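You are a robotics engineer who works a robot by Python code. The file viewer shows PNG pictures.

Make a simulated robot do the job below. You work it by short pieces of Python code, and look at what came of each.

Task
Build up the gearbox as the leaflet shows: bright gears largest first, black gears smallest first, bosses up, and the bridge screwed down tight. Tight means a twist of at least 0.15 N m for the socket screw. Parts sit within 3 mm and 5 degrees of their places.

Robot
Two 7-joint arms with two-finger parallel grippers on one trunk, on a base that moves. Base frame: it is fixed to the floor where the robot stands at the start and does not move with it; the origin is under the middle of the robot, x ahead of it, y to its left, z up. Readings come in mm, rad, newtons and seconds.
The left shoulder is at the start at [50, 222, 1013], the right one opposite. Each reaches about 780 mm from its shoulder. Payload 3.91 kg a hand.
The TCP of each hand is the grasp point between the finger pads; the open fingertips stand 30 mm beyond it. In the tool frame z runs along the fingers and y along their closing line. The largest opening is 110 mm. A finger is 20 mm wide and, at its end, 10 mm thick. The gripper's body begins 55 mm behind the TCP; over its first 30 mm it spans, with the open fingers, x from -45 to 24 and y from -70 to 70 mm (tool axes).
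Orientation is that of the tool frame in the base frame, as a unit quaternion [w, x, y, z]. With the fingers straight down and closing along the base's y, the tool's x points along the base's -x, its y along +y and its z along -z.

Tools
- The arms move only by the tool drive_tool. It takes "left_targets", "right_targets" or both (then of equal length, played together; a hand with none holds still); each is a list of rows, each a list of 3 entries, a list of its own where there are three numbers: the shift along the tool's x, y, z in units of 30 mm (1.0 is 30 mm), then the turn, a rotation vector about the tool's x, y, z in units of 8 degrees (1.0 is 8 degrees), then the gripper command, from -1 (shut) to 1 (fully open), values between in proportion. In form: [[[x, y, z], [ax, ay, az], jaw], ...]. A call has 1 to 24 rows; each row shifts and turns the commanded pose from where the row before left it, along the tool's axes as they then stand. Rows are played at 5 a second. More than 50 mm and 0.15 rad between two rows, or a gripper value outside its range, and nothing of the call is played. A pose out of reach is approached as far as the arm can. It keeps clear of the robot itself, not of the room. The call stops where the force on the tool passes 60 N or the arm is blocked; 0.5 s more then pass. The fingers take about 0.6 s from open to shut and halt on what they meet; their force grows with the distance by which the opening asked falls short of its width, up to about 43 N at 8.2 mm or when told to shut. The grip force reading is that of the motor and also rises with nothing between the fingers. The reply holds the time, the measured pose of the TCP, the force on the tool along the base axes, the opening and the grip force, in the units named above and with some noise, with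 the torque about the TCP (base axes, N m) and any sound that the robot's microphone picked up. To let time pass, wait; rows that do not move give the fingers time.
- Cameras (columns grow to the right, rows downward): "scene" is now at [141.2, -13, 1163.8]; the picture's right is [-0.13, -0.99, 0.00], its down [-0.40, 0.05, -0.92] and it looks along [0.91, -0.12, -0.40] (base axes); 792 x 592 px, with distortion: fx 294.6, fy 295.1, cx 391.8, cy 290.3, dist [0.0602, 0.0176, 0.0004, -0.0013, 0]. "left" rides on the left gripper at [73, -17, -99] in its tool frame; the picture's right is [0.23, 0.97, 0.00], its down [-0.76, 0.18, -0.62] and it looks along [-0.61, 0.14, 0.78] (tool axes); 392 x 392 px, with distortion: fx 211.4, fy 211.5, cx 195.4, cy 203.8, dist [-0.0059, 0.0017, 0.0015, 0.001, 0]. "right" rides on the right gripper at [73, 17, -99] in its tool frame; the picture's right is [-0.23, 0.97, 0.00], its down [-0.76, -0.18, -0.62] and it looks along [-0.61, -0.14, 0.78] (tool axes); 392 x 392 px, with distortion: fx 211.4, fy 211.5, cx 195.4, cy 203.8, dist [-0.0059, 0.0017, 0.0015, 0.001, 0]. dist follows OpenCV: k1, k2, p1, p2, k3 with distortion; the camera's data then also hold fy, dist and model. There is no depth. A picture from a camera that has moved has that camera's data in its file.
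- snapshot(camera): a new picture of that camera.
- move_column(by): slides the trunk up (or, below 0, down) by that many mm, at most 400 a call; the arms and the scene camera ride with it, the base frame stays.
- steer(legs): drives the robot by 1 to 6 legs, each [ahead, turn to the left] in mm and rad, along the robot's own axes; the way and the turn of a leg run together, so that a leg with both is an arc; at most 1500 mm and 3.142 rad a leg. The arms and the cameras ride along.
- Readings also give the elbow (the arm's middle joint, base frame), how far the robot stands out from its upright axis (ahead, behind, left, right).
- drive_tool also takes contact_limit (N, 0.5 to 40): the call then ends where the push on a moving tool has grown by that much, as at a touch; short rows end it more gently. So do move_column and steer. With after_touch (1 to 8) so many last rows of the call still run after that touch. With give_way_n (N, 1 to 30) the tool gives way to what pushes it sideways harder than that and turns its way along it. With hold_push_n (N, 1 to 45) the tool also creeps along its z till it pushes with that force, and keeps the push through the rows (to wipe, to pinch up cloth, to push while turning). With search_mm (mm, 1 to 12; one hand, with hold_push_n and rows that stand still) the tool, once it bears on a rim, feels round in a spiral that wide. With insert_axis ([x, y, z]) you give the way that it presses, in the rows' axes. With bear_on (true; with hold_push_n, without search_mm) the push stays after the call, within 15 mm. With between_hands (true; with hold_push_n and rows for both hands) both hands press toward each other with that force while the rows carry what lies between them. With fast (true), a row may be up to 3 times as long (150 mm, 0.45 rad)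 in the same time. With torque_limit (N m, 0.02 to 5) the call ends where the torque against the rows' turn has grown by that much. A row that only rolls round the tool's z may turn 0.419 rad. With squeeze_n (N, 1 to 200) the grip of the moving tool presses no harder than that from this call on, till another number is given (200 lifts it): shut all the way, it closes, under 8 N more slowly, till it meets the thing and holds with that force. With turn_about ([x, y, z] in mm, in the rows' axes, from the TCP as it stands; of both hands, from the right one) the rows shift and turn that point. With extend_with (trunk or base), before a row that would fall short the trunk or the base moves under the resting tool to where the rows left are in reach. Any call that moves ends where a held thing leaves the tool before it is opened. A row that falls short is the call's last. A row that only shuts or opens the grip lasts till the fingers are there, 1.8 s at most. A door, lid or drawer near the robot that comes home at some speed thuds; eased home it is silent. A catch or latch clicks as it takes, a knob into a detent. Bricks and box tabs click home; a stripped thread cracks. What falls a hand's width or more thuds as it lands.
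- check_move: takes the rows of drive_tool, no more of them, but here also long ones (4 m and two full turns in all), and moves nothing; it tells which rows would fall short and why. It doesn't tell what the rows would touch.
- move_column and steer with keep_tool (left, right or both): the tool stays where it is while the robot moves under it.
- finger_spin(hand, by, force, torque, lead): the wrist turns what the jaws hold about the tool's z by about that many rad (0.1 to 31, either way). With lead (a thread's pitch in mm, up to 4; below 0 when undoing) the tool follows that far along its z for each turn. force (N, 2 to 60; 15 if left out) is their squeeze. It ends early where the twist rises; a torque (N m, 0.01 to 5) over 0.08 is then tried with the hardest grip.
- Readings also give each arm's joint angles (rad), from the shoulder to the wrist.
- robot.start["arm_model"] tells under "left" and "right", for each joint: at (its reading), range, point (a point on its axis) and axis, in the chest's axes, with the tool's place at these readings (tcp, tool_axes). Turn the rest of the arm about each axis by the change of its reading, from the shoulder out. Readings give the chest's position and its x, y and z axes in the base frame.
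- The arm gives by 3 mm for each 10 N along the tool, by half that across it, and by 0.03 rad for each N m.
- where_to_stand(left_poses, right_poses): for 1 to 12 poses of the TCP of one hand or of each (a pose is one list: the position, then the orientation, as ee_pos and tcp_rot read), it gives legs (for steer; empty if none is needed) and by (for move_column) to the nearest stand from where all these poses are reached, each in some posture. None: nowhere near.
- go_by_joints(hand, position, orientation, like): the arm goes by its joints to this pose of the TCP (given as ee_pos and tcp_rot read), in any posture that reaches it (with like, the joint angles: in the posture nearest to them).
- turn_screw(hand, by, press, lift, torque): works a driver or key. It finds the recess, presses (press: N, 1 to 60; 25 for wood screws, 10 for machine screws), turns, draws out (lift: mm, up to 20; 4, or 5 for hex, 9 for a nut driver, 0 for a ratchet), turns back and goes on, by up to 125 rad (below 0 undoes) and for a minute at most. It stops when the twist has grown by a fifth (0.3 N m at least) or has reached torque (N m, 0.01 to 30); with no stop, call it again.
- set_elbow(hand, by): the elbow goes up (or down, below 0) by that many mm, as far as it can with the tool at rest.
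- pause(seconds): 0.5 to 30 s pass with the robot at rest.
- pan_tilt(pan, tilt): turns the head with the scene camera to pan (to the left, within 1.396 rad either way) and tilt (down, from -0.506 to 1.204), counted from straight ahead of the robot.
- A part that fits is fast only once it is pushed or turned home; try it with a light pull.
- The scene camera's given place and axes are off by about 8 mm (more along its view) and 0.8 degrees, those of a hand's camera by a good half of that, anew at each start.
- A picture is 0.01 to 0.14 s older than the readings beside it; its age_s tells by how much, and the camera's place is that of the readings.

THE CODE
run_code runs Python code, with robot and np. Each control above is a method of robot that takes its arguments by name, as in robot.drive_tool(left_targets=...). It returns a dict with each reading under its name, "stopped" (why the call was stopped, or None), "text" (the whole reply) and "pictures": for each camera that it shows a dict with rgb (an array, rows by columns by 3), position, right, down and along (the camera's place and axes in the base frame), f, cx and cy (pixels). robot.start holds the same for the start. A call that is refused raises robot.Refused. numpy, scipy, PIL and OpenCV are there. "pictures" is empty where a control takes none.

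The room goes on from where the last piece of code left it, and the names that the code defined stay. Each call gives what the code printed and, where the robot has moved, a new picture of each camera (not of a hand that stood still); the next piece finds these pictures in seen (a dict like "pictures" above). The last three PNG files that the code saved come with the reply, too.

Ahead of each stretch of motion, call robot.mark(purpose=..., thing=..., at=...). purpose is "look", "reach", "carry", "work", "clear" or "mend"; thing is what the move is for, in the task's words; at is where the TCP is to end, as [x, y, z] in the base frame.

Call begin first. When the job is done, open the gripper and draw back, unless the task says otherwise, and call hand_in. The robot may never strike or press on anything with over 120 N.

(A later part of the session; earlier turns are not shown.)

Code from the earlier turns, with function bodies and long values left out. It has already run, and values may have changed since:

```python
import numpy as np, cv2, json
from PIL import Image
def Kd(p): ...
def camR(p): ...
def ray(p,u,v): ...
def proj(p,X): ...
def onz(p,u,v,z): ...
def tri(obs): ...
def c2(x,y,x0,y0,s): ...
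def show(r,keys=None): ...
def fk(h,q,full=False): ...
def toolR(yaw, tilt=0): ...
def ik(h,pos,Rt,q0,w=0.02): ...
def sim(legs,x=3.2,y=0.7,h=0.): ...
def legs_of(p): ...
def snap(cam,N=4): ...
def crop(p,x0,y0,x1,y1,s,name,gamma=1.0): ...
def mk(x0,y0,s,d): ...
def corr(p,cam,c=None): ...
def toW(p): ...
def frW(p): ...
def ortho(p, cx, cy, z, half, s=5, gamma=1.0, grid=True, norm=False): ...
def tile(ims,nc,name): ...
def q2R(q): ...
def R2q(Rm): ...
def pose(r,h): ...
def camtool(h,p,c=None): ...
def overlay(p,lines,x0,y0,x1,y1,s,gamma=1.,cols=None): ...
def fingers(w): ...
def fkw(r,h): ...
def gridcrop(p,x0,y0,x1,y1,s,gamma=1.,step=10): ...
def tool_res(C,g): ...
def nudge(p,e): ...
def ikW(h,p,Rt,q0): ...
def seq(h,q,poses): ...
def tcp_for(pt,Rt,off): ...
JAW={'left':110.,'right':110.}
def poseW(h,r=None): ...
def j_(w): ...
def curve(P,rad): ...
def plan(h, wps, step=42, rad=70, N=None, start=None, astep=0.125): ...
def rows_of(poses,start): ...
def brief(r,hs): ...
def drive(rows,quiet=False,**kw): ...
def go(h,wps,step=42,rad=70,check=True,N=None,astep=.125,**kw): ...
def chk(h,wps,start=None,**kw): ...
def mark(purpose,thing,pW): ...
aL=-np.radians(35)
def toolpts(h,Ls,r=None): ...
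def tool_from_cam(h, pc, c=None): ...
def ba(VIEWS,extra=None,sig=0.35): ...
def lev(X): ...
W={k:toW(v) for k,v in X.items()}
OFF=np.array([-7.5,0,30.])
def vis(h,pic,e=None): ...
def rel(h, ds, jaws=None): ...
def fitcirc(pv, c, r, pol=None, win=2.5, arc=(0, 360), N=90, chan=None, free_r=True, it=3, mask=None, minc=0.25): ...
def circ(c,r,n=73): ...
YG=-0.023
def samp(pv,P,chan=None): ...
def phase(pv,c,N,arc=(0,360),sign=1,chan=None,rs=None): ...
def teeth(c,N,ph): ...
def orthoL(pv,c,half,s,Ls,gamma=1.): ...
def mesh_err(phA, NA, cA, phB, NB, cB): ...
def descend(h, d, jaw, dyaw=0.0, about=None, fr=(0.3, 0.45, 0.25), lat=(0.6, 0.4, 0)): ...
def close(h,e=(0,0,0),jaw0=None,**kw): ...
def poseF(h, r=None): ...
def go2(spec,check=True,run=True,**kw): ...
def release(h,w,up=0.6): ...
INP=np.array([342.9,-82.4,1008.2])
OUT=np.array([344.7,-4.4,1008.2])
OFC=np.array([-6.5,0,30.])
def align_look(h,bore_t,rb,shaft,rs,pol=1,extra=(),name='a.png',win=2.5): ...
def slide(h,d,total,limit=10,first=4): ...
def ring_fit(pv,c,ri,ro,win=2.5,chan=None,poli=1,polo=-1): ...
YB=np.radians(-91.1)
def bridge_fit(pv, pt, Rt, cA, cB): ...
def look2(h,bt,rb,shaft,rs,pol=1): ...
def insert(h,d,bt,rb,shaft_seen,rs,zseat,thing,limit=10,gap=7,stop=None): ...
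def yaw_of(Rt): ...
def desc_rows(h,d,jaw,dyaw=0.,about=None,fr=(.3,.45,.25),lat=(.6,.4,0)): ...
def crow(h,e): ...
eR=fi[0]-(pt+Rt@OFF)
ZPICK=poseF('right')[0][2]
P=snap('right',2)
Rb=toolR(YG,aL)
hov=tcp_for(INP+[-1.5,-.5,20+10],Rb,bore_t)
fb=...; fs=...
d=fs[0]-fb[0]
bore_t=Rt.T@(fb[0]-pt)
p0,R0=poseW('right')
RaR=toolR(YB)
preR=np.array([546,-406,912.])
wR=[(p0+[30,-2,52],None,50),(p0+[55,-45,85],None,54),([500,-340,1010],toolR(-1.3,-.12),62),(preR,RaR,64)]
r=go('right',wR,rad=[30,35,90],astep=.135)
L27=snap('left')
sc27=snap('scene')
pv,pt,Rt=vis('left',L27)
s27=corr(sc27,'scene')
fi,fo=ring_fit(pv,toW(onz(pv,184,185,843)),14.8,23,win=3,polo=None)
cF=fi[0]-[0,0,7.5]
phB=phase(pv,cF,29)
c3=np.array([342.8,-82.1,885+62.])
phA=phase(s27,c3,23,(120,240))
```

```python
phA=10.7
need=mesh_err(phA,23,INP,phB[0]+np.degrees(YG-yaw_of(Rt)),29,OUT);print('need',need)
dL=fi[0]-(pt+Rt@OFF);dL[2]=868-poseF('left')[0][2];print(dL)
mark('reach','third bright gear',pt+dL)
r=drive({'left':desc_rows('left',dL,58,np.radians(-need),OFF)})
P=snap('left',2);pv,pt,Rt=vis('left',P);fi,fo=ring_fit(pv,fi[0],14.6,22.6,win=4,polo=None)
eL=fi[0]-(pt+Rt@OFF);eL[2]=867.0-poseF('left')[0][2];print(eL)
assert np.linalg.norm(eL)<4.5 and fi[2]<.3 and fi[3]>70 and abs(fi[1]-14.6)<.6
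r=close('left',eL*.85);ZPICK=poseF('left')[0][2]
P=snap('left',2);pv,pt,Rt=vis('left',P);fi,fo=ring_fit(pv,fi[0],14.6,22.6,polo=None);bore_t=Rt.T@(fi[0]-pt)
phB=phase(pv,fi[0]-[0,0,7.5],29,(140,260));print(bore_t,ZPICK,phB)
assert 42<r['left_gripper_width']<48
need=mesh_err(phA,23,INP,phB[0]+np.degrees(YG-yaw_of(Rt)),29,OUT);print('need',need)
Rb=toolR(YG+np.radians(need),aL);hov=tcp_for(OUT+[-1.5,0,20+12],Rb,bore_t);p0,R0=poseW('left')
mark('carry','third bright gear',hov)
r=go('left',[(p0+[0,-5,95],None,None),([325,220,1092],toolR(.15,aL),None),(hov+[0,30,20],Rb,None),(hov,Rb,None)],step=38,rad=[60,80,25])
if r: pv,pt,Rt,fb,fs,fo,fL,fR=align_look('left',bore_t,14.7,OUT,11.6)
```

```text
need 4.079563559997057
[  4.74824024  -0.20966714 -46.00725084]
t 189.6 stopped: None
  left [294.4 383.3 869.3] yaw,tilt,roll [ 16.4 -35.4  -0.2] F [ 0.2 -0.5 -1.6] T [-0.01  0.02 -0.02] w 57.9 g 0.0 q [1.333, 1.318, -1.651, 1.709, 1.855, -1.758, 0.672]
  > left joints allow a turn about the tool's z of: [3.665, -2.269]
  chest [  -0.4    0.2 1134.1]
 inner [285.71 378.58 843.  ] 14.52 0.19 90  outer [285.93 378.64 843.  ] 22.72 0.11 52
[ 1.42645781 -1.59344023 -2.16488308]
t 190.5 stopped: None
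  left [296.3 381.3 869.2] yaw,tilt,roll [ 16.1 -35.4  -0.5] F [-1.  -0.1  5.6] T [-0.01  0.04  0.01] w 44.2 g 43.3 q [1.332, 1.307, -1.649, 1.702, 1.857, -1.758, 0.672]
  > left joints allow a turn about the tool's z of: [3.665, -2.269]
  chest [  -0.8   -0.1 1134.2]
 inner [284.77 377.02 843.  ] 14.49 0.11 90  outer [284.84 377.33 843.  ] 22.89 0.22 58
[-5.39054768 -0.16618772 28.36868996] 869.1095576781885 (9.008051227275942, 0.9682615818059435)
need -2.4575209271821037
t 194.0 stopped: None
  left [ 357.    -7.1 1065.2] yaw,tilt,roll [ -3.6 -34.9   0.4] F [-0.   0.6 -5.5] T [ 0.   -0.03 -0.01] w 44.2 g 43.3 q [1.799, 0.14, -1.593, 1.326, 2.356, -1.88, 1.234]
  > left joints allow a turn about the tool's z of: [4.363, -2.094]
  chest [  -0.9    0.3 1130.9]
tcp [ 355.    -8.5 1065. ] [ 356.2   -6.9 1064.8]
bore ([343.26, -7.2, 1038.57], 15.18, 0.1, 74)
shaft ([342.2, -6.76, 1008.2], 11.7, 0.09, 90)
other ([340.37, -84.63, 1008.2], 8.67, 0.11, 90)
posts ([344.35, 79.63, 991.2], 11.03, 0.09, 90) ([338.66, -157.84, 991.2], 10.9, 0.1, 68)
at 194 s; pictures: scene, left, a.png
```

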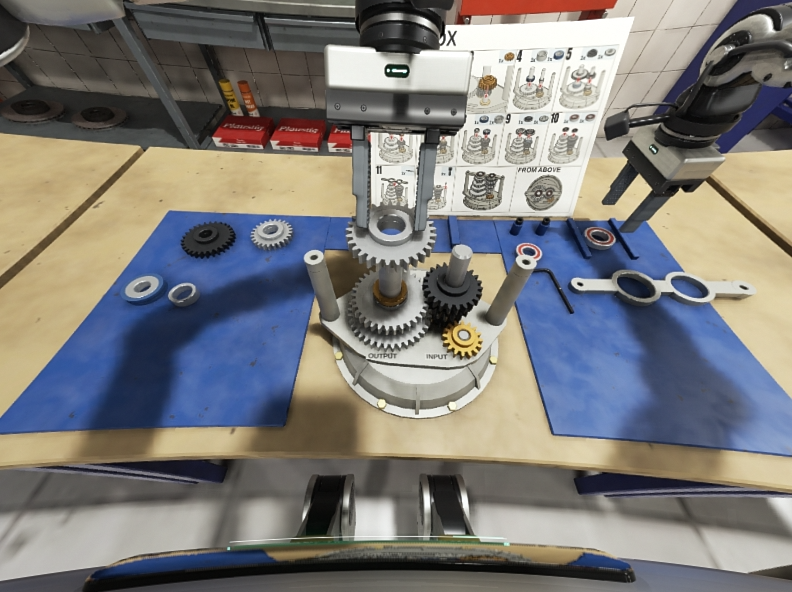

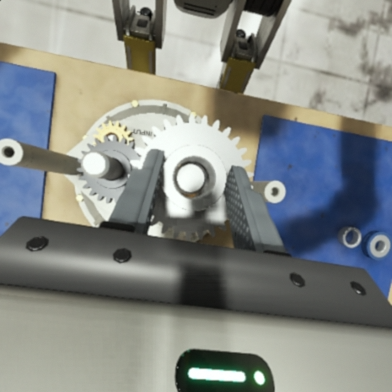

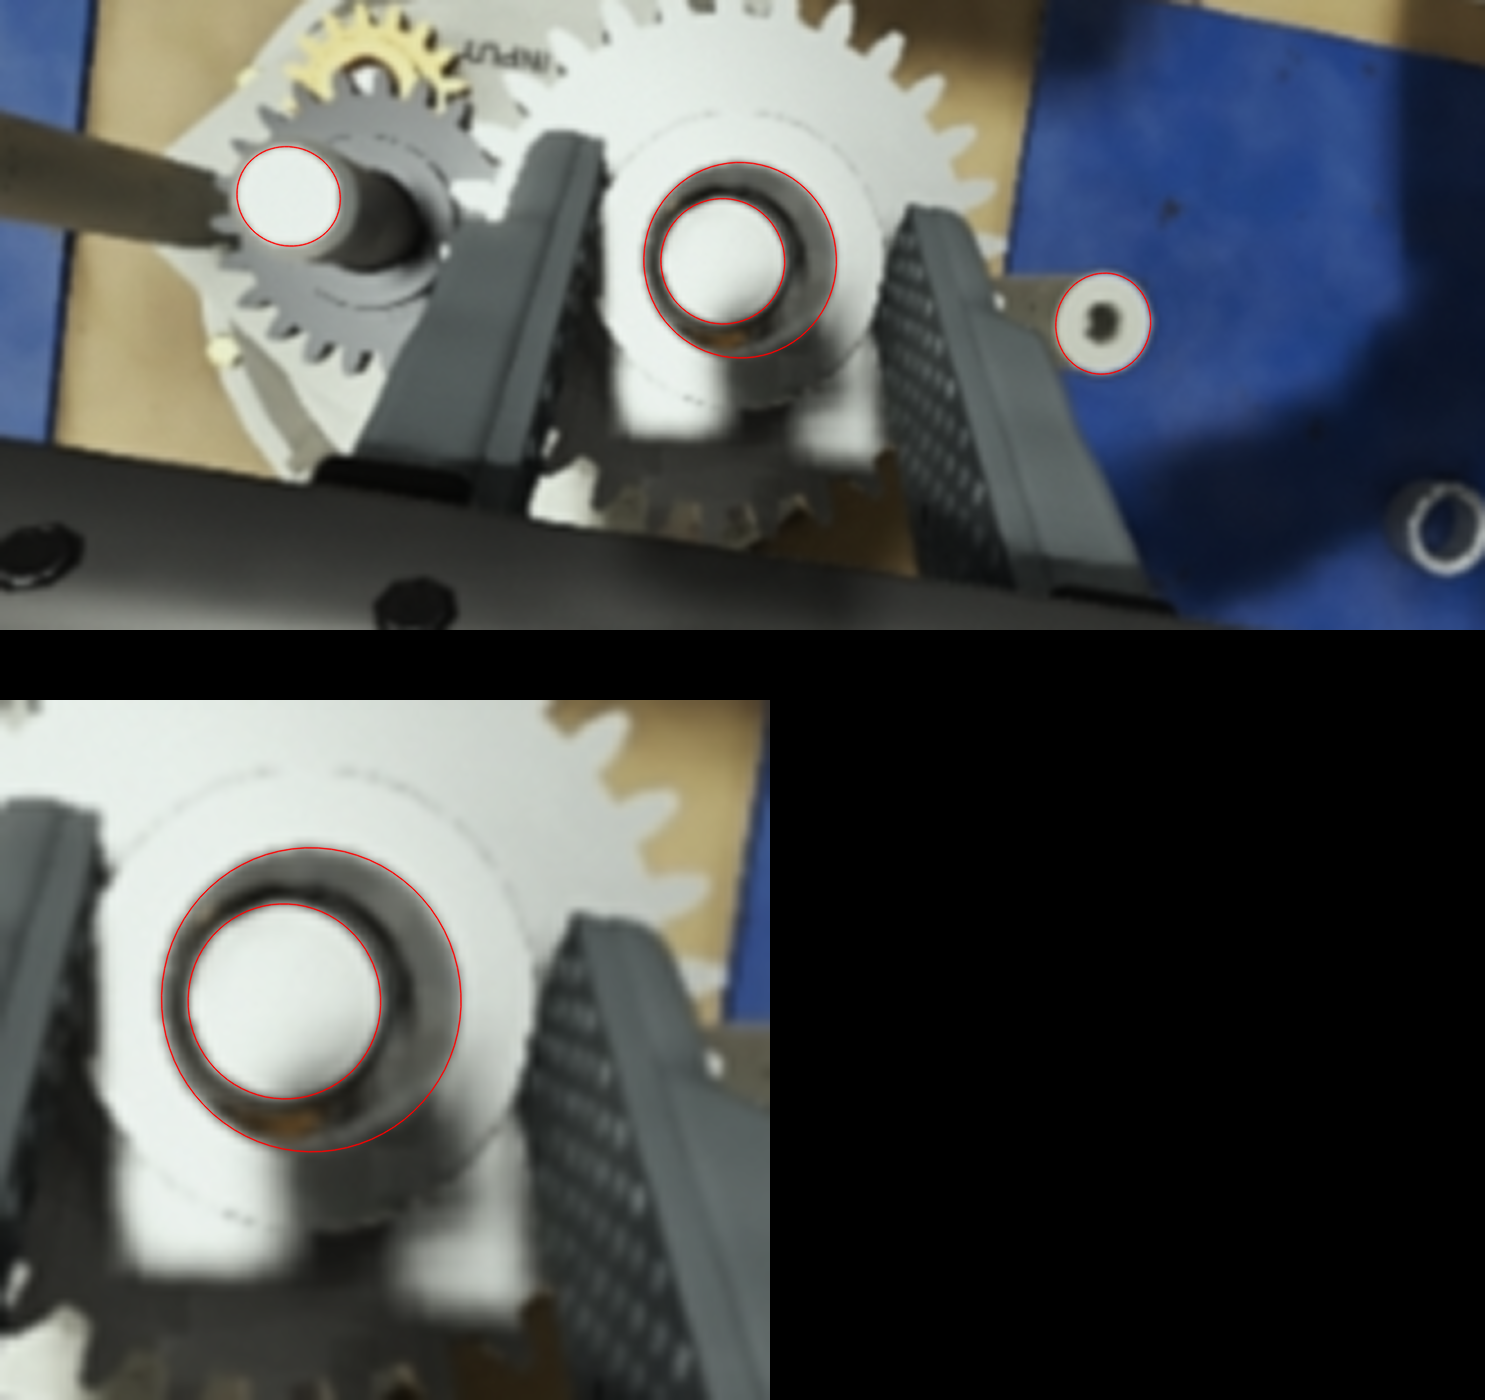

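```python
phB=phase(pv,fb[0]-[0,0,7.5],29,(100,215));me=mesh_err(phA,23,INP,phB[0],29,OUT);print(phB,me)
assert abs(me)<1.3
d=fs[0]-fb[0];bore_t=Rt.T@(fb[0]-pt)
r=insert('left',d,bore_t,15,fs[0],11.6,ZPICK+110.5,'third bright gear',limit=12)
print('rise over pick',poseF('left')[0][2]-ZPICK)
crop(snap('scene',2),330,235,500,365,7,'a.png',.8)
```

```text
(1.9484620557195873, 0.798624357368817) -0.3913149624755496
t 198.5 stopped: stopped in row 19 (left hand): the force on the tool changed by as much as was asked; the commanded pose now lies on the row's line, as far along as the tool got
  left [354.9  -7.1 979.3] yaw,tilt,roll [ -4.2 -34.9  -0. ] F [-3.   1.  -2.6] T [-0.    0.03  0.  ] w 44.2 g 43.2 q [1.651, 0.157, -1.669, 1.381, 2.225, -1.752, 1.178]
  > left joints allow a turn about the tool's z of: [4.189, -2.269]
  > stopped in row 19 (left hand): the force on the tool changed by as much as was asked; the commanded pose now lies on the row's line, as far along as the tool got
  chest [   0.4    0.  1131.8]
z [355.5  -6.4 979.7]
rise over pick 110.57779159505992
at 198 s; pictures: scene, left, a.png
```

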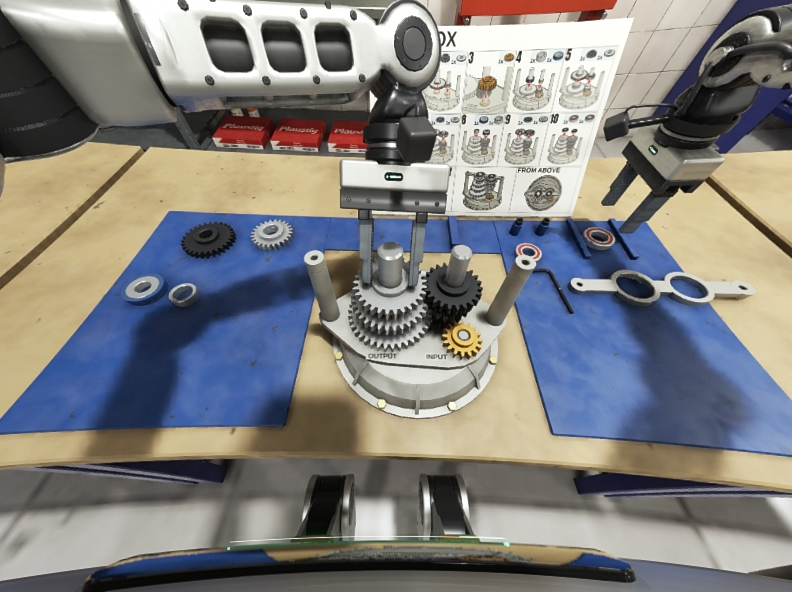

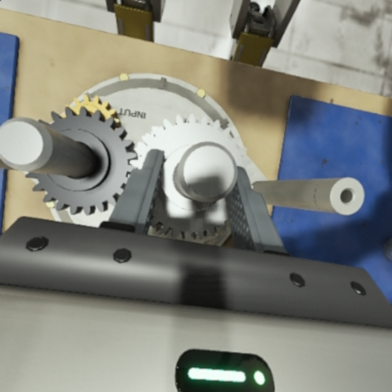

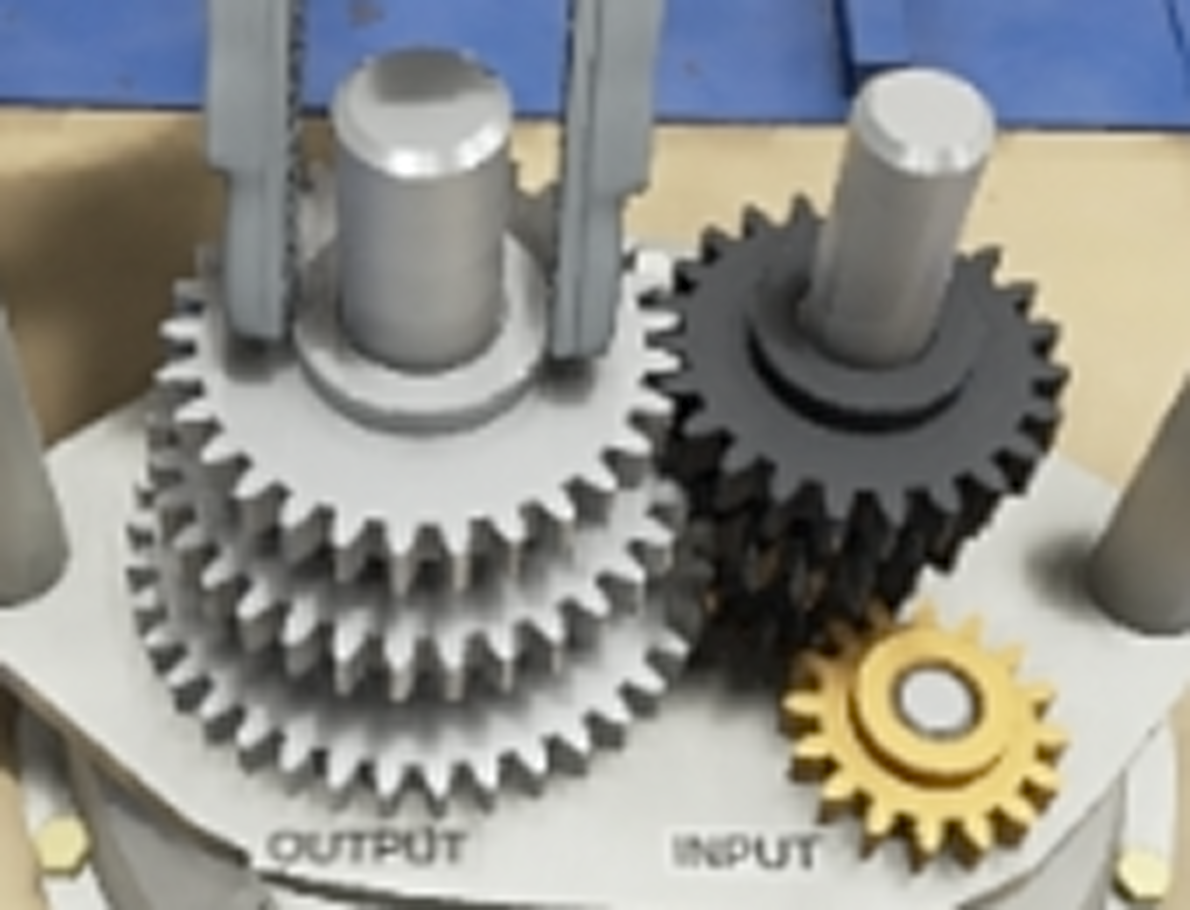

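```python
mark('clear','third bright gear',poseW('left')[0]+[30,0,50])
r=release('left',56)
p0,R0=poseW('left');RaL=toolR(.7,aL);preL=tcp_for([418,395,828+50],RaL,OFC)
wL=[(p0+[28,0,52],None,57),(p0+[42,40,85],None,60),([415,290,1030],RaL,68),(preL,RaL,70)]
mark('reach','blue collar for the input shaft',preL)
r=go('left',wL,rad=[30,35,100])
P=snap('left',3);pv,pt,Rt=vis('left',P)
fi,fo=ring_fit(pv,[417.5,394.5,838],12,22.3,win=4,chan=[1,.3,-.6],polo=-1)
Image.fromarray(overlay(pv,[circ(fi[0],fi[1]),circ(fo[0],fo[1]),circ(fo[0],28)],90,100,300,250,5,1.)).save('a.png')
```

```text
t 199.3 stopped: None
  left [355.5  -7.4 979. ] yaw,tilt,roll [ -3.6 -35.    0.3] F [-0.1 -0.3  0.3] T [-0.02 -0.02  0.  ] w 56.3 g 0.0 q [1.649, 0.155, -1.669, 1.379, 2.224, -1.751, 1.183]
  > left joints allow a turn about the tool's z of: [4.189, -2.269]
  chest [   0.5   -0.  1131.9]
t 202.6 stopped: None
  left [425.2 403.1 905.6] yaw,tilt,roll [ 39.9 -34.9  -0.2] F [ 0.1 -0.8 -0.3] T [-0.02  0.06  0.02] w 70.3 g 0.1 q [1.504, 0.997, -1.754, 1.028, 2.068, -1.812, 0.726]
  > left joints allow a turn about the tool's z of: [3.665, -2.269]
  chest [  -0.5   -0.7 1137.7]
 inner [417.18 391.7  838.  ] 11.43 0.1 90  outer [416.95 391.73 838.  ] 21.6 0.1 90
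at 203 s; pictures: scene, left, a.png
```

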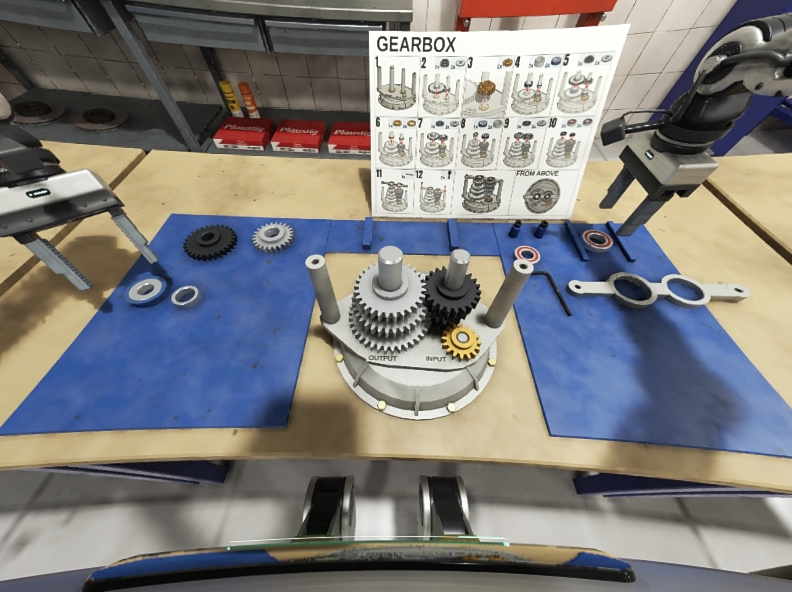

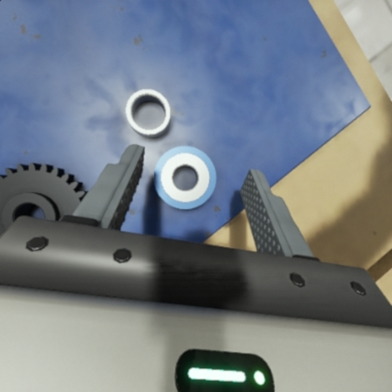

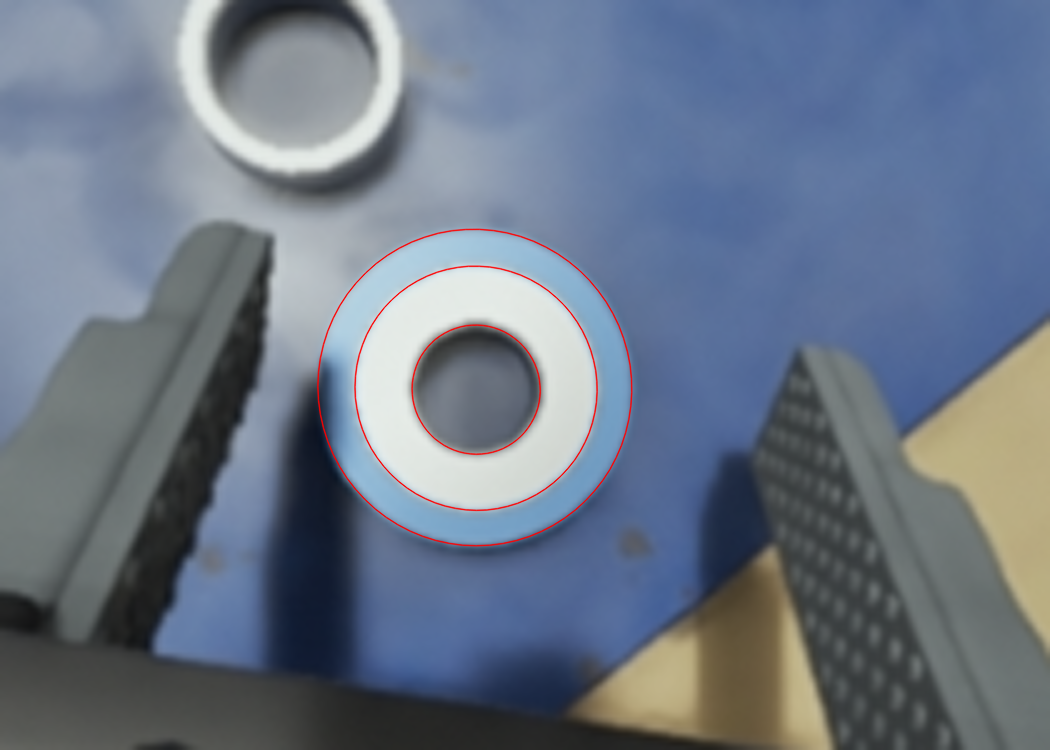

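```python
dL=fo[0]-(pt+Rt@OFC);dL[2]=858.3-poseF('left')[0][2];print(dL)
mark('reach','blue collar for the input shaft',pt+dL)
r=drive({'left':desc_rows('left',dL,67)})
P=snap('left',2);pv,pt,Rt=vis('left',P);fi,fo=ring_fit(pv,fo[0],11.6,21.8,win=4,chan=[1,.3,-.6])
eL=fo[0]-(pt+Rt@OFC);eL[2]=857.5-poseF('left')[0][2];print(eL)
assert np.linalg.norm(eL)<4.5 and fo[2]<.3 and fo[3]>70 and abs(fo[1]-21.8)<.7
r=close('left',eL*.85);ZPICK=poseF('left')[0][2]
P=snap('left',2);pv,pt,Rt=vis('left',P);fi,fo=ring_fit(pv,fo[0],11.6,21.8,chan=[1,.3,-.6]);bore_t=Rt.T@(fo[0]-pt);print(bore_t,ZPICK)
assert 52<r['left_gripper_width']<58
Rb=toolR(YG,aL);hov=tcp_for(INP+[-2,-1,14+11],Rb,bore_t);p0,R0=poseW('left')
mark('carry','blue collar for the input shaft',hov)
r=go('left',[(p0+[-3,-8,85],None,None),([390,230,1078],toolR(.35,aL),None),(hov+[3,30,18],Rb,None),(hov,Rb,None)],step=42,rad=[50,80,25])
if r: pv,pt,Rt,fb,fs,fo,fL,fR=align_look('left',bore_t,12,INP,8.7)
```

```text
[  1.14130725  -3.26276287 -46.86688119]
t 203.8 stopped: None
  left [428.2 400.3 861.6] yaw,tilt,roll [ 40.  -35.2   0. ] F [-0.1 -0.5  1.1] T [-0.04 -0.   -0.01] w 67.1 g 0.1 q [1.401, 0.944, -1.747, 0.951, 2.059, -1.737, 0.668]
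  > left joints allow a turn about the tool's z of: [3.665, -2.443]
  chest [  -0.4   -0.8 1137.7]
 inner [417.46 390.87 838.  ] 11.44 0.19 90  outer [417.03 391.07 838.  ] 21.72 0.09 90
[-1.53969463 -0.64204857 -3.17669928]
t 204.7 stopped: None
  left [427.4 399.8 861.1] yaw,tilt,roll [ 40.  -34.9   0.1] F [-0.  -0.2  4.6] T [0.06 0.03 0.02] w 51.5 g 42.7 q [1.398, 0.946, -1.747, 0.956, 2.058, -1.733, 0.672]
  > left joints allow a turn about the tool's z of: [3.665, -2.443]
  chest [  -0.8   -1.  1137.7]
 inner [415.11 389.51 838.  ] 11.5 0.11 90  outer [414.7 389.8 838. ] 21.69 0.1 90
[ 0.78090957 -0.15464402 26.31567832] 859.8216549422009
Traceback (most recent call last):
  File "code87", line 10, in <module>
    assert 52<r['left_gripper_width']<58
           ^^^^^^^^^^^^^^^^^^^^^^^^^^^^^
AssertionError
at 205 s; pictures: scene, left
```

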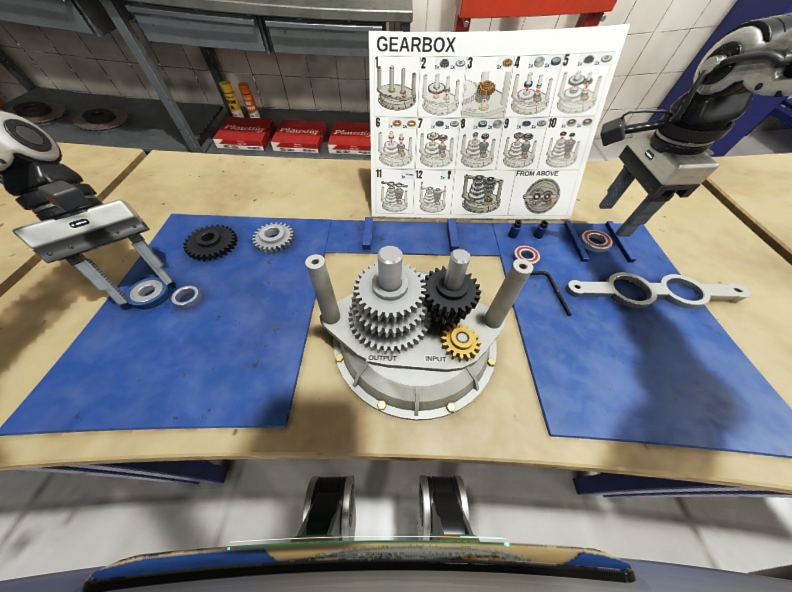

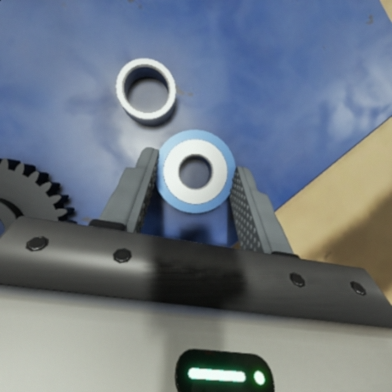

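```python
sc28=snap('scene');L28=snap('left');pv,pt,Rt=vis('left',L28)
Ls=[frW(np.array(l,float)@Rt.T+pt) for l in fingers(51.5)[:6]]
tile([overlay(pv,Ls+[circ(fo[0],28)],130,110,270,230,5.5,1.),crop(sc28,105,255,195,320,8.5,None,.8)],2,'a.png')
```

```text
at 205 s; pictures: a.png
```

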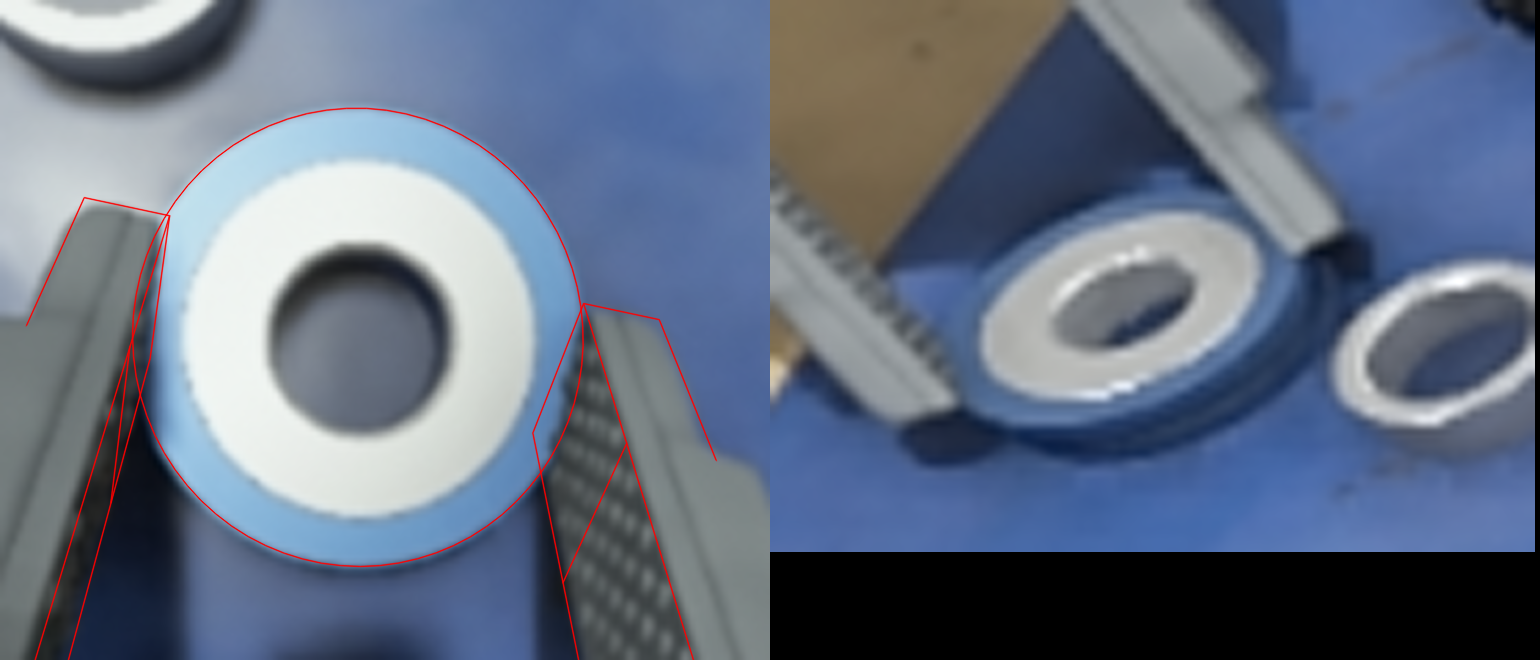

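```python
Rb=toolR(YG,aL);hov=tcp_for(INP+[-2,-1,14+11],Rb,bore_t)
mark('carry','blue collar for the input shaft',hov)
r=drive({'left':rel('left',[[0,0,8],[0,0,12]])})
P=snap('left',2);pv,pt,Rt=vis('left',P);fi,fo=ring_fit(pv,pt+Rt@bore_t,11.6,21.7,chan=[1,.3,-.6]);b2=Rt.T@(fo[0]-pt);print(b2-bore_t)
assert np.linalg.norm(b2-bore_t)<1 and abs(fo[1]-21.7)<.3
p0,R0=poseW('left')
r=go('left',[(p0+[-3,-8,70],None,None),([390,230,1078],toolR(.35,aL),None),(hov+[3,30,18],Rb,None),(hov,Rb,None)],step=40,rad=[50,80,25])
if r: pv,pt,Rt,fb,fs,fo,fL,fR=align_look('left',bore_t,12,INP,8.7)
```

```text
t 205.5 stopped: None
  left [427.  401.1 877.1] yaw,tilt,roll [ 40.  -34.9   0.1] F [-0.3 -0.  -1.3] T [ 0.01 -0.04  0.02] w 51.5 g 43.1 q [1.431, 0.97, -1.731, 0.993, 2.049, -1.766, 0.7]
  > left joints allow a turn about the tool's z of: [3.665, -2.269]
  chest [  -0.3   -0.6 1137.6]
 inner [415.06 390.98 856.72] 11.5 0.19 90  outer [414.74 391.26 856.72] 21.69 0.09 90
[-0.00190111 -0.00145837 -0.0013274 ]
t 209.2 stopped: None
  left [ 358.3  -82.4 1056.3] yaw,tilt,roll [ -1.3 -35.    0. ] F [ 0.2  0.2 -2. ] T [ 0.   -0.01 -0.03] w 51.5 g 43.1 q [1.756, -0.099, -1.588, 1.077, 2.328, -1.85, 1.257]
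  > left joints allow a turn about the tool's z of: [4.363, -1.92]
  chest [  -0.4   -0.7 1138.1]
tcp [ 357.8  -82.6 1055.2] [ 358.   -82.9 1056.1]
bore ([342.08, -82.45, 1034.04], 11.97, 0.1, 82)
shaft ([341.66, -83.15, 1008.2], 8.62, 0.1, 90)
other ([343.64, -5.77, 1008.2], 11.47, 0.16, 87)
posts ([345.59, 80.81, 991.2], 11.26, 0.1, 90) ([340.06, -155.55, 991.2], 10.67, 0.1, 90)
at 209 s; pictures: scene, left, a.png
```

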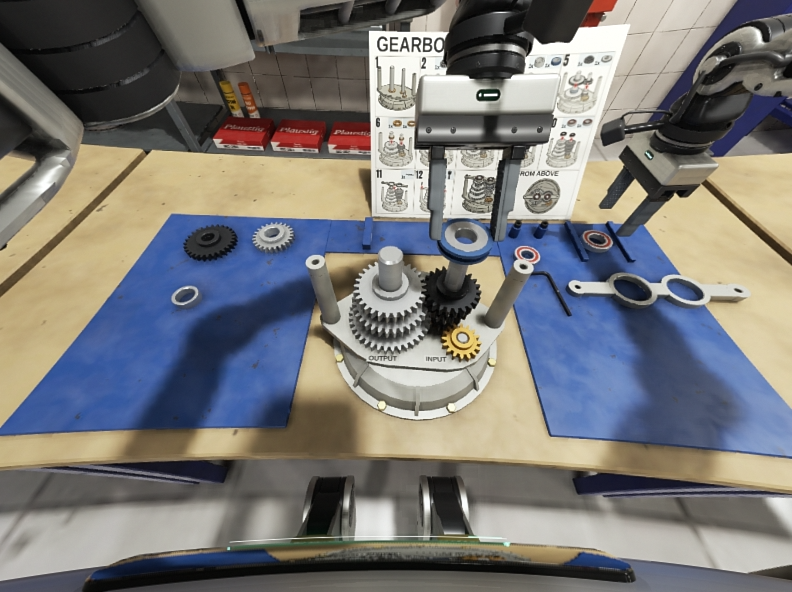

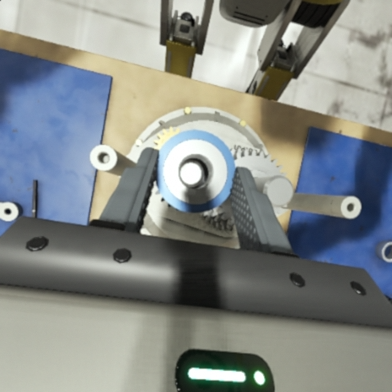

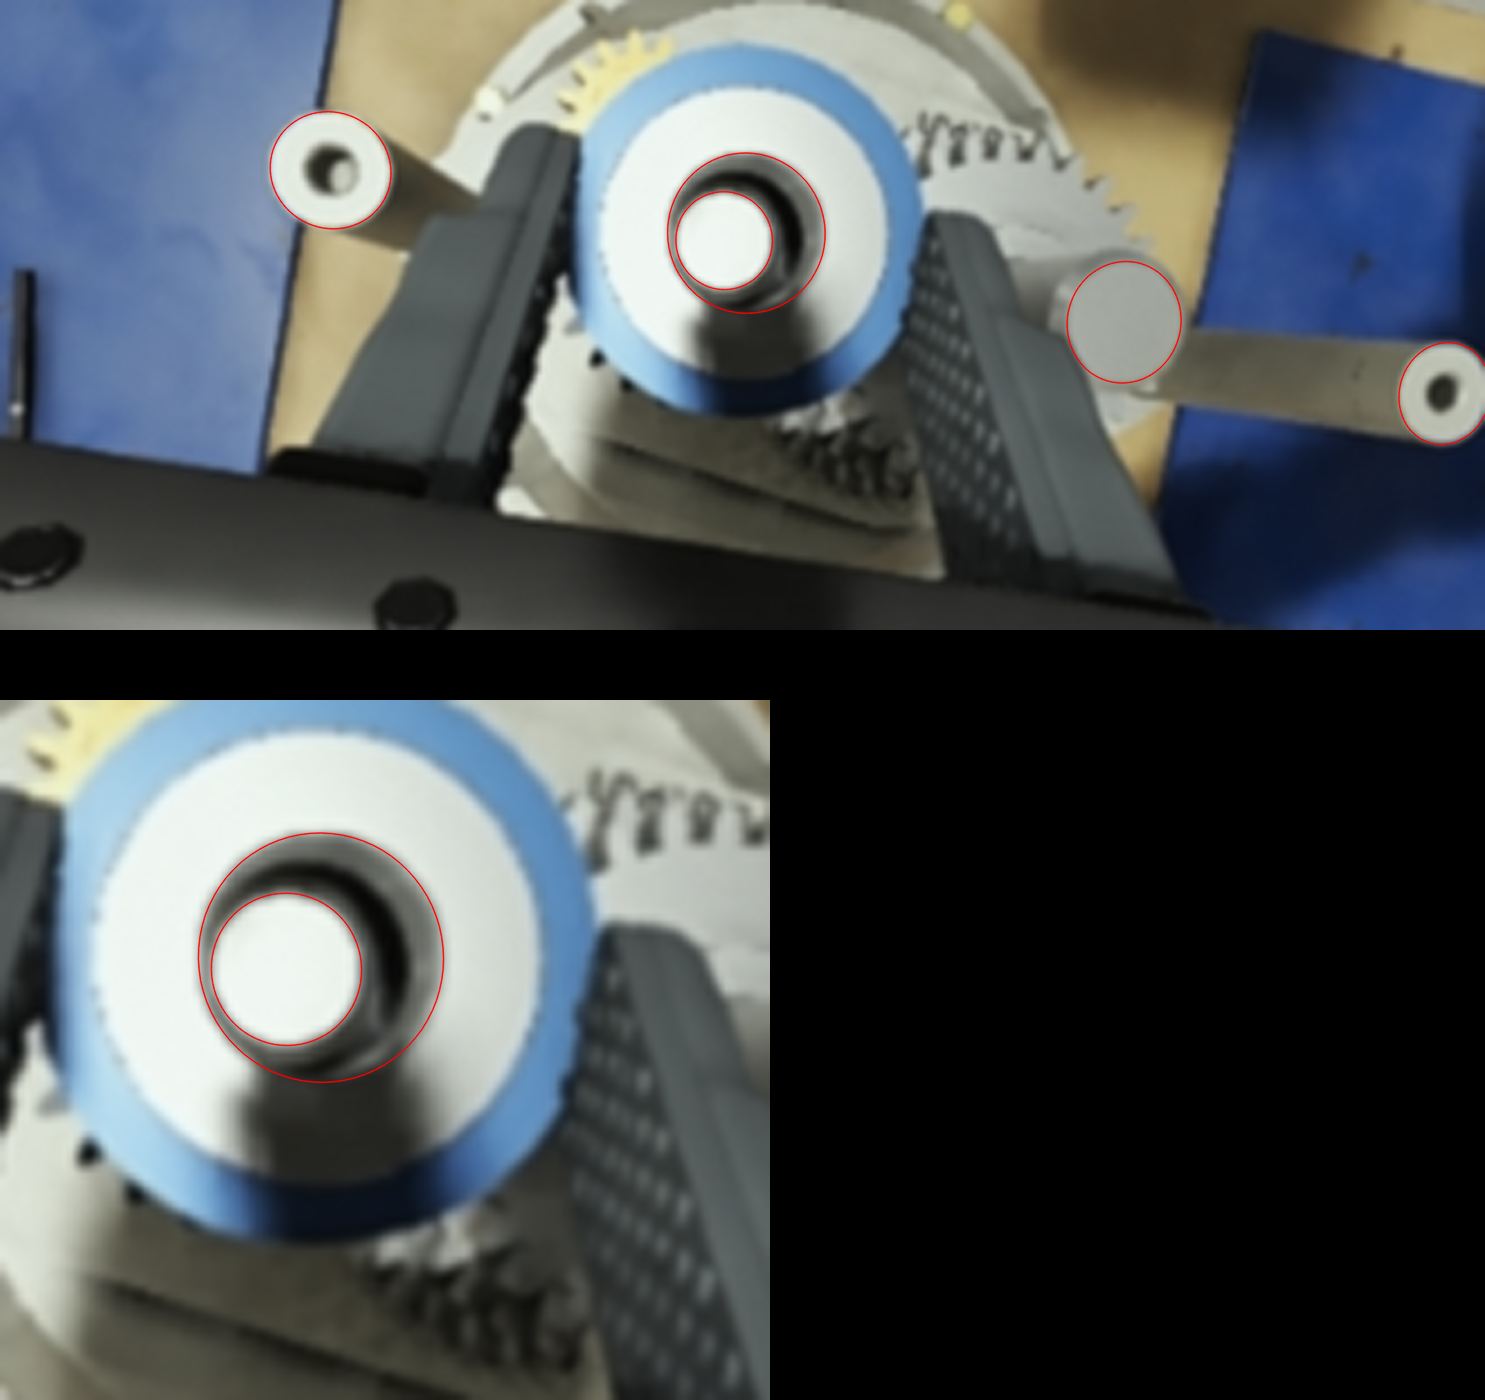

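```python
d=fs[0]-fb[0];bore_t=Rt.T@(fb[0]-pt)
r=insert('left',d,bore_t,12,fs[0],8.7,ZPICK+130,'blue collar for the input shaft',limit=9)
rise=poseF('left')[0][2]-ZPICK;print('rise over pick',rise)
assert rise<133.5
mark('clear','blue collar',poseW('left')[0]+[28,0,50])
r=release('left',65)
p0,R0=poseW('left');RaL=toolR(.45,aL);preL=tcp_for([407,329,828+50],RaL,OFC)
wL=[(p0+[25,0,48],None,65),(p0+[38,40,75],None,62),([405,230,1040],RaL,54),(preL,RaL,52)]
mark('reach','large spacer for the output shaft',preL)
r=go('left',wL,rad=[28,35,100])
P=snap('left',3);pv,pt,Rt=vis('left',P)
fi,fo=ring_fit(pv,[406.5,328.5,838],14.7,19,win=3.5,chan=[1,.3,-.6])
Image.fromarray(overlay(pv,[circ(fi[0],fi[1]),circ(fo[0],fo[1])],90,100,300,250,5,1.)).save('a.png')
```

```text
t 212.9 stopped: stopped in row 15 (left hand): the force on the tool changed by as much as was asked; the commanded pose now lies on the row's line, as far along as the tool got
  left [355.9 -84.9 990.6] yaw,tilt,roll [ -1.4 -35.2   0.2] F [-0.4  3.4  0.9] T [ 0.01  0.04 -0.06] w 51.5 g 42.7 q [1.632, -0.098, -1.653, 1.107, 2.232, -1.756, 1.213]
  > left joints allow a turn about the tool's z of: [4.363, -2.094]
  > stopped in row 15 (left hand): the force on the tool changed by as much as was asked; the commanded pose now lies on the row's line, as far along as the tool got
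  chest [  -0.8    0.4 1142.4]
z [356.3 -84.2 990.5]
rise over pick 130.6448288907111
t 214.7 stopped: None
  left [356.9 -86.4 990.9] yaw,tilt,roll [ -1.4 -35.2   0.2] F [-1.1  0.   0.6] T [-0.04 -0.03 -0.01] w 65.2 g 0.0 q [1.63, -0.103, -1.653, 1.101, 2.232, -1.754, 1.213]
  > left joints allow a turn about the tool's z of: [4.363, -2.094]
  chest [  -0.7   -0.1 1142.4]
t 218.2 stopped: None
  left [417.3 333.9 903.7] yaw,tilt,roll [ 26.2 -35.1  -0. ] F [ 0.1 -0.4 -0.3] T [-0.04 -0.04 -0.01] w 52.3 g 0.0 q [1.513, 0.939, -1.738, 1.253, 2.03, -1.803, 0.773]
  > left joints allow a turn about the tool's z of: [3.84, -2.269]
  chest [   0.4   -0.8 1134.7]
 inner [406.81 328.53 838.  ] 14.37 0.1 90  outer [406.62 328.69 838.  ] 18.93 0.1 90
at 218 s; pictures: scene, left, a.png
```

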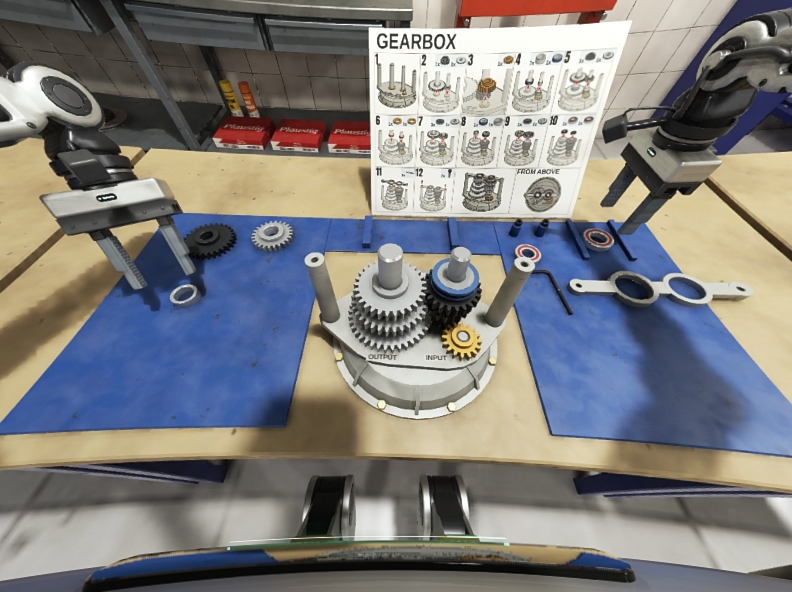

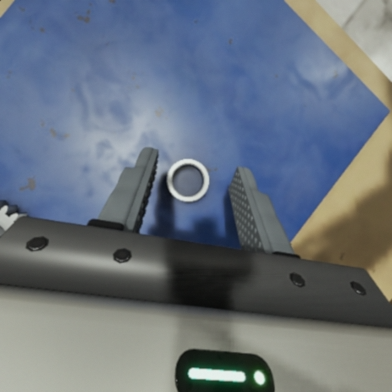

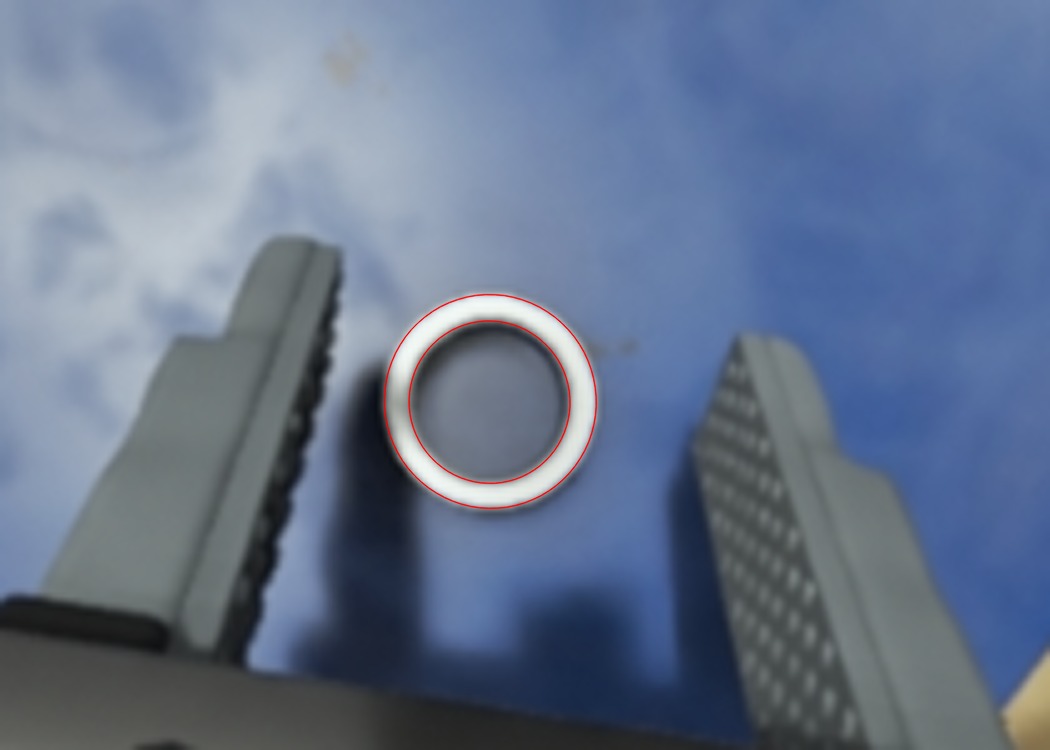

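```python
def close(h,e=(0,0,0),**kw):
    e=np.array(e,float);m=np.linalg.norm(e);j=JAW[h]
    if m<=.7: return drive({h:rel(h,[[0,0,0]]*3,[0,0,0])},**kw)
    if m<1.5: return drive({h:rel(h,[e,[0,0,0],[0,0,0]],[j-4,0,0])},**kw)
    return drive({h:rel(h,[e,[0,0,0],[0,0,0],[0,0,0]],[j,j-4,0,0])},**kw)
dL=fo[0]-(pt+Rt@OFC);dL[2]=857.8-poseF('left')[0][2];print(dL)
mark('reach','large spacer for the output shaft',pt+dL)
r=drive({'left':desc_rows('left',dL,50)})
P=snap('left',2);pv,pt,Rt=vis('left',P);fi,fo=ring_fit(pv,fo[0],14.4,18.9,win=3.5,chan=[1,.3,-.6])
eL=fo[0]-(pt+Rt@OFC);eL[2]=857.8-poseF('left')[0][2];print(eL)
assert np.linalg.norm(eL)<4.5 and fo[2]<.3 and fo[3]>70 and abs(fo[1]-18.9)<.7
r=close('left',eL*.85);ZPICK=poseF('left')[0][2]
P=snap('left',2);pv,pt,Rt=vis('left',P);fi,fo=ring_fit(pv,fo[0],14.4,18.9,chan=[1,.3,-.6]);bore_t=Rt.T@(fo[0]-pt);print(bore_t,ZPICK)
assert 34<r['left_gripper_width']<39
Rb=toolR(YG,aL);hov=tcp_for(OUT+[-1.5,-.5,14+11],Rb,bore_t);p0,R0=poseW('left')
mark('carry','large spacer for the output shaft',hov)
r=go('left',[(p0+[-3,-8,85],None,None),([385,200,1076],toolR(.25,aL),None),(hov+[3,30,18],Rb,None),(hov,Rb,None)],step=42,rad=[50,80,25])
if r: pv,pt,Rt,fb,fs,fo,fL,fR=align_look('left',bore_t,14.8,OUT,11.6)
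```

```text
[  0.59604014  -0.09851925 -46.28098993]
t 219.4 stopped: None
  left [416.7 335.6 857.4] yaw,tilt,roll [ 26.  -34.7  -0.3] F [0.2 0.4 0.2] T [-0.03 -0.    0.  ] w 50.5 g 0.1 q [1.415, 0.906, -1.742, 1.196, 1.995, -1.717, 0.716]
  > left joints allow a turn about the tool's z of: [3.665, -2.269]
  chest [   0.3   -0.8 1134.7]
 inner [406.43 329.69 838.  ] 14.4 0.19 90  outer [406.22 330.01 838.  ] 18.94 0.0 90
[-0.46021049 -0.646607    0.49758269]
t 220.6 stopped: None
  left [416.7 334.7 857.8] yaw,tilt,roll [ 26.1 -34.7  -0.3] F [-1.  -0.6  3.1] T [-0.    0.04 -0.02] w 36.8 g 42.7 q [1.415, 0.909, -1.738, 1.203, 1.995, -1.717, 0.721]
  > left joints allow a turn about the tool's z of: [3.665, -2.269]
  chest [   0.1   -0.9 1134.8]
 inner [406.3  329.17 838.  ] 14.46 0.11 90  outer [406.09 329.56 838.  ] 18.87 0.09 90
[-2.25578708 -0.03305157 23.59576288] 858.146713711539
t 223.7 stopped: None
  left [ 353.2   -5.4 1053.1] yaw,tilt,roll [ -1.7 -35.1  -0.2] F [-0.7 -0.5 -0.5] T [ 0.   -0.03  0.  ] w 36.8 g 43.0 q [1.794, 0.173, -1.632, 1.377, 2.368, -1.812, 1.25]
  > left joints allow a turn about the tool's z of: [4.363, -2.094]
  chest [  -0.6   -1.8 1133.1]
tcp [ 351.9   -4.5 1052.6] [ 352.8   -5.9 1052.7]
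bore ([340.23, -4.25, 1031.98], 15.13, 0.1, 71)
shaft ([342.58, -4.95, 1008.2], 11.5, 0.1, 90)
other ([340.81, -82.49, 1008.2], 8.58, 0.1, 90)
posts ([345.02, 80.92, 991.2], 11.03, 0.1, 90) ([339.14, -155.38, 991.2], 10.87, 0.1, 64)
at 224 s; pictures: scene, left, a.png
```

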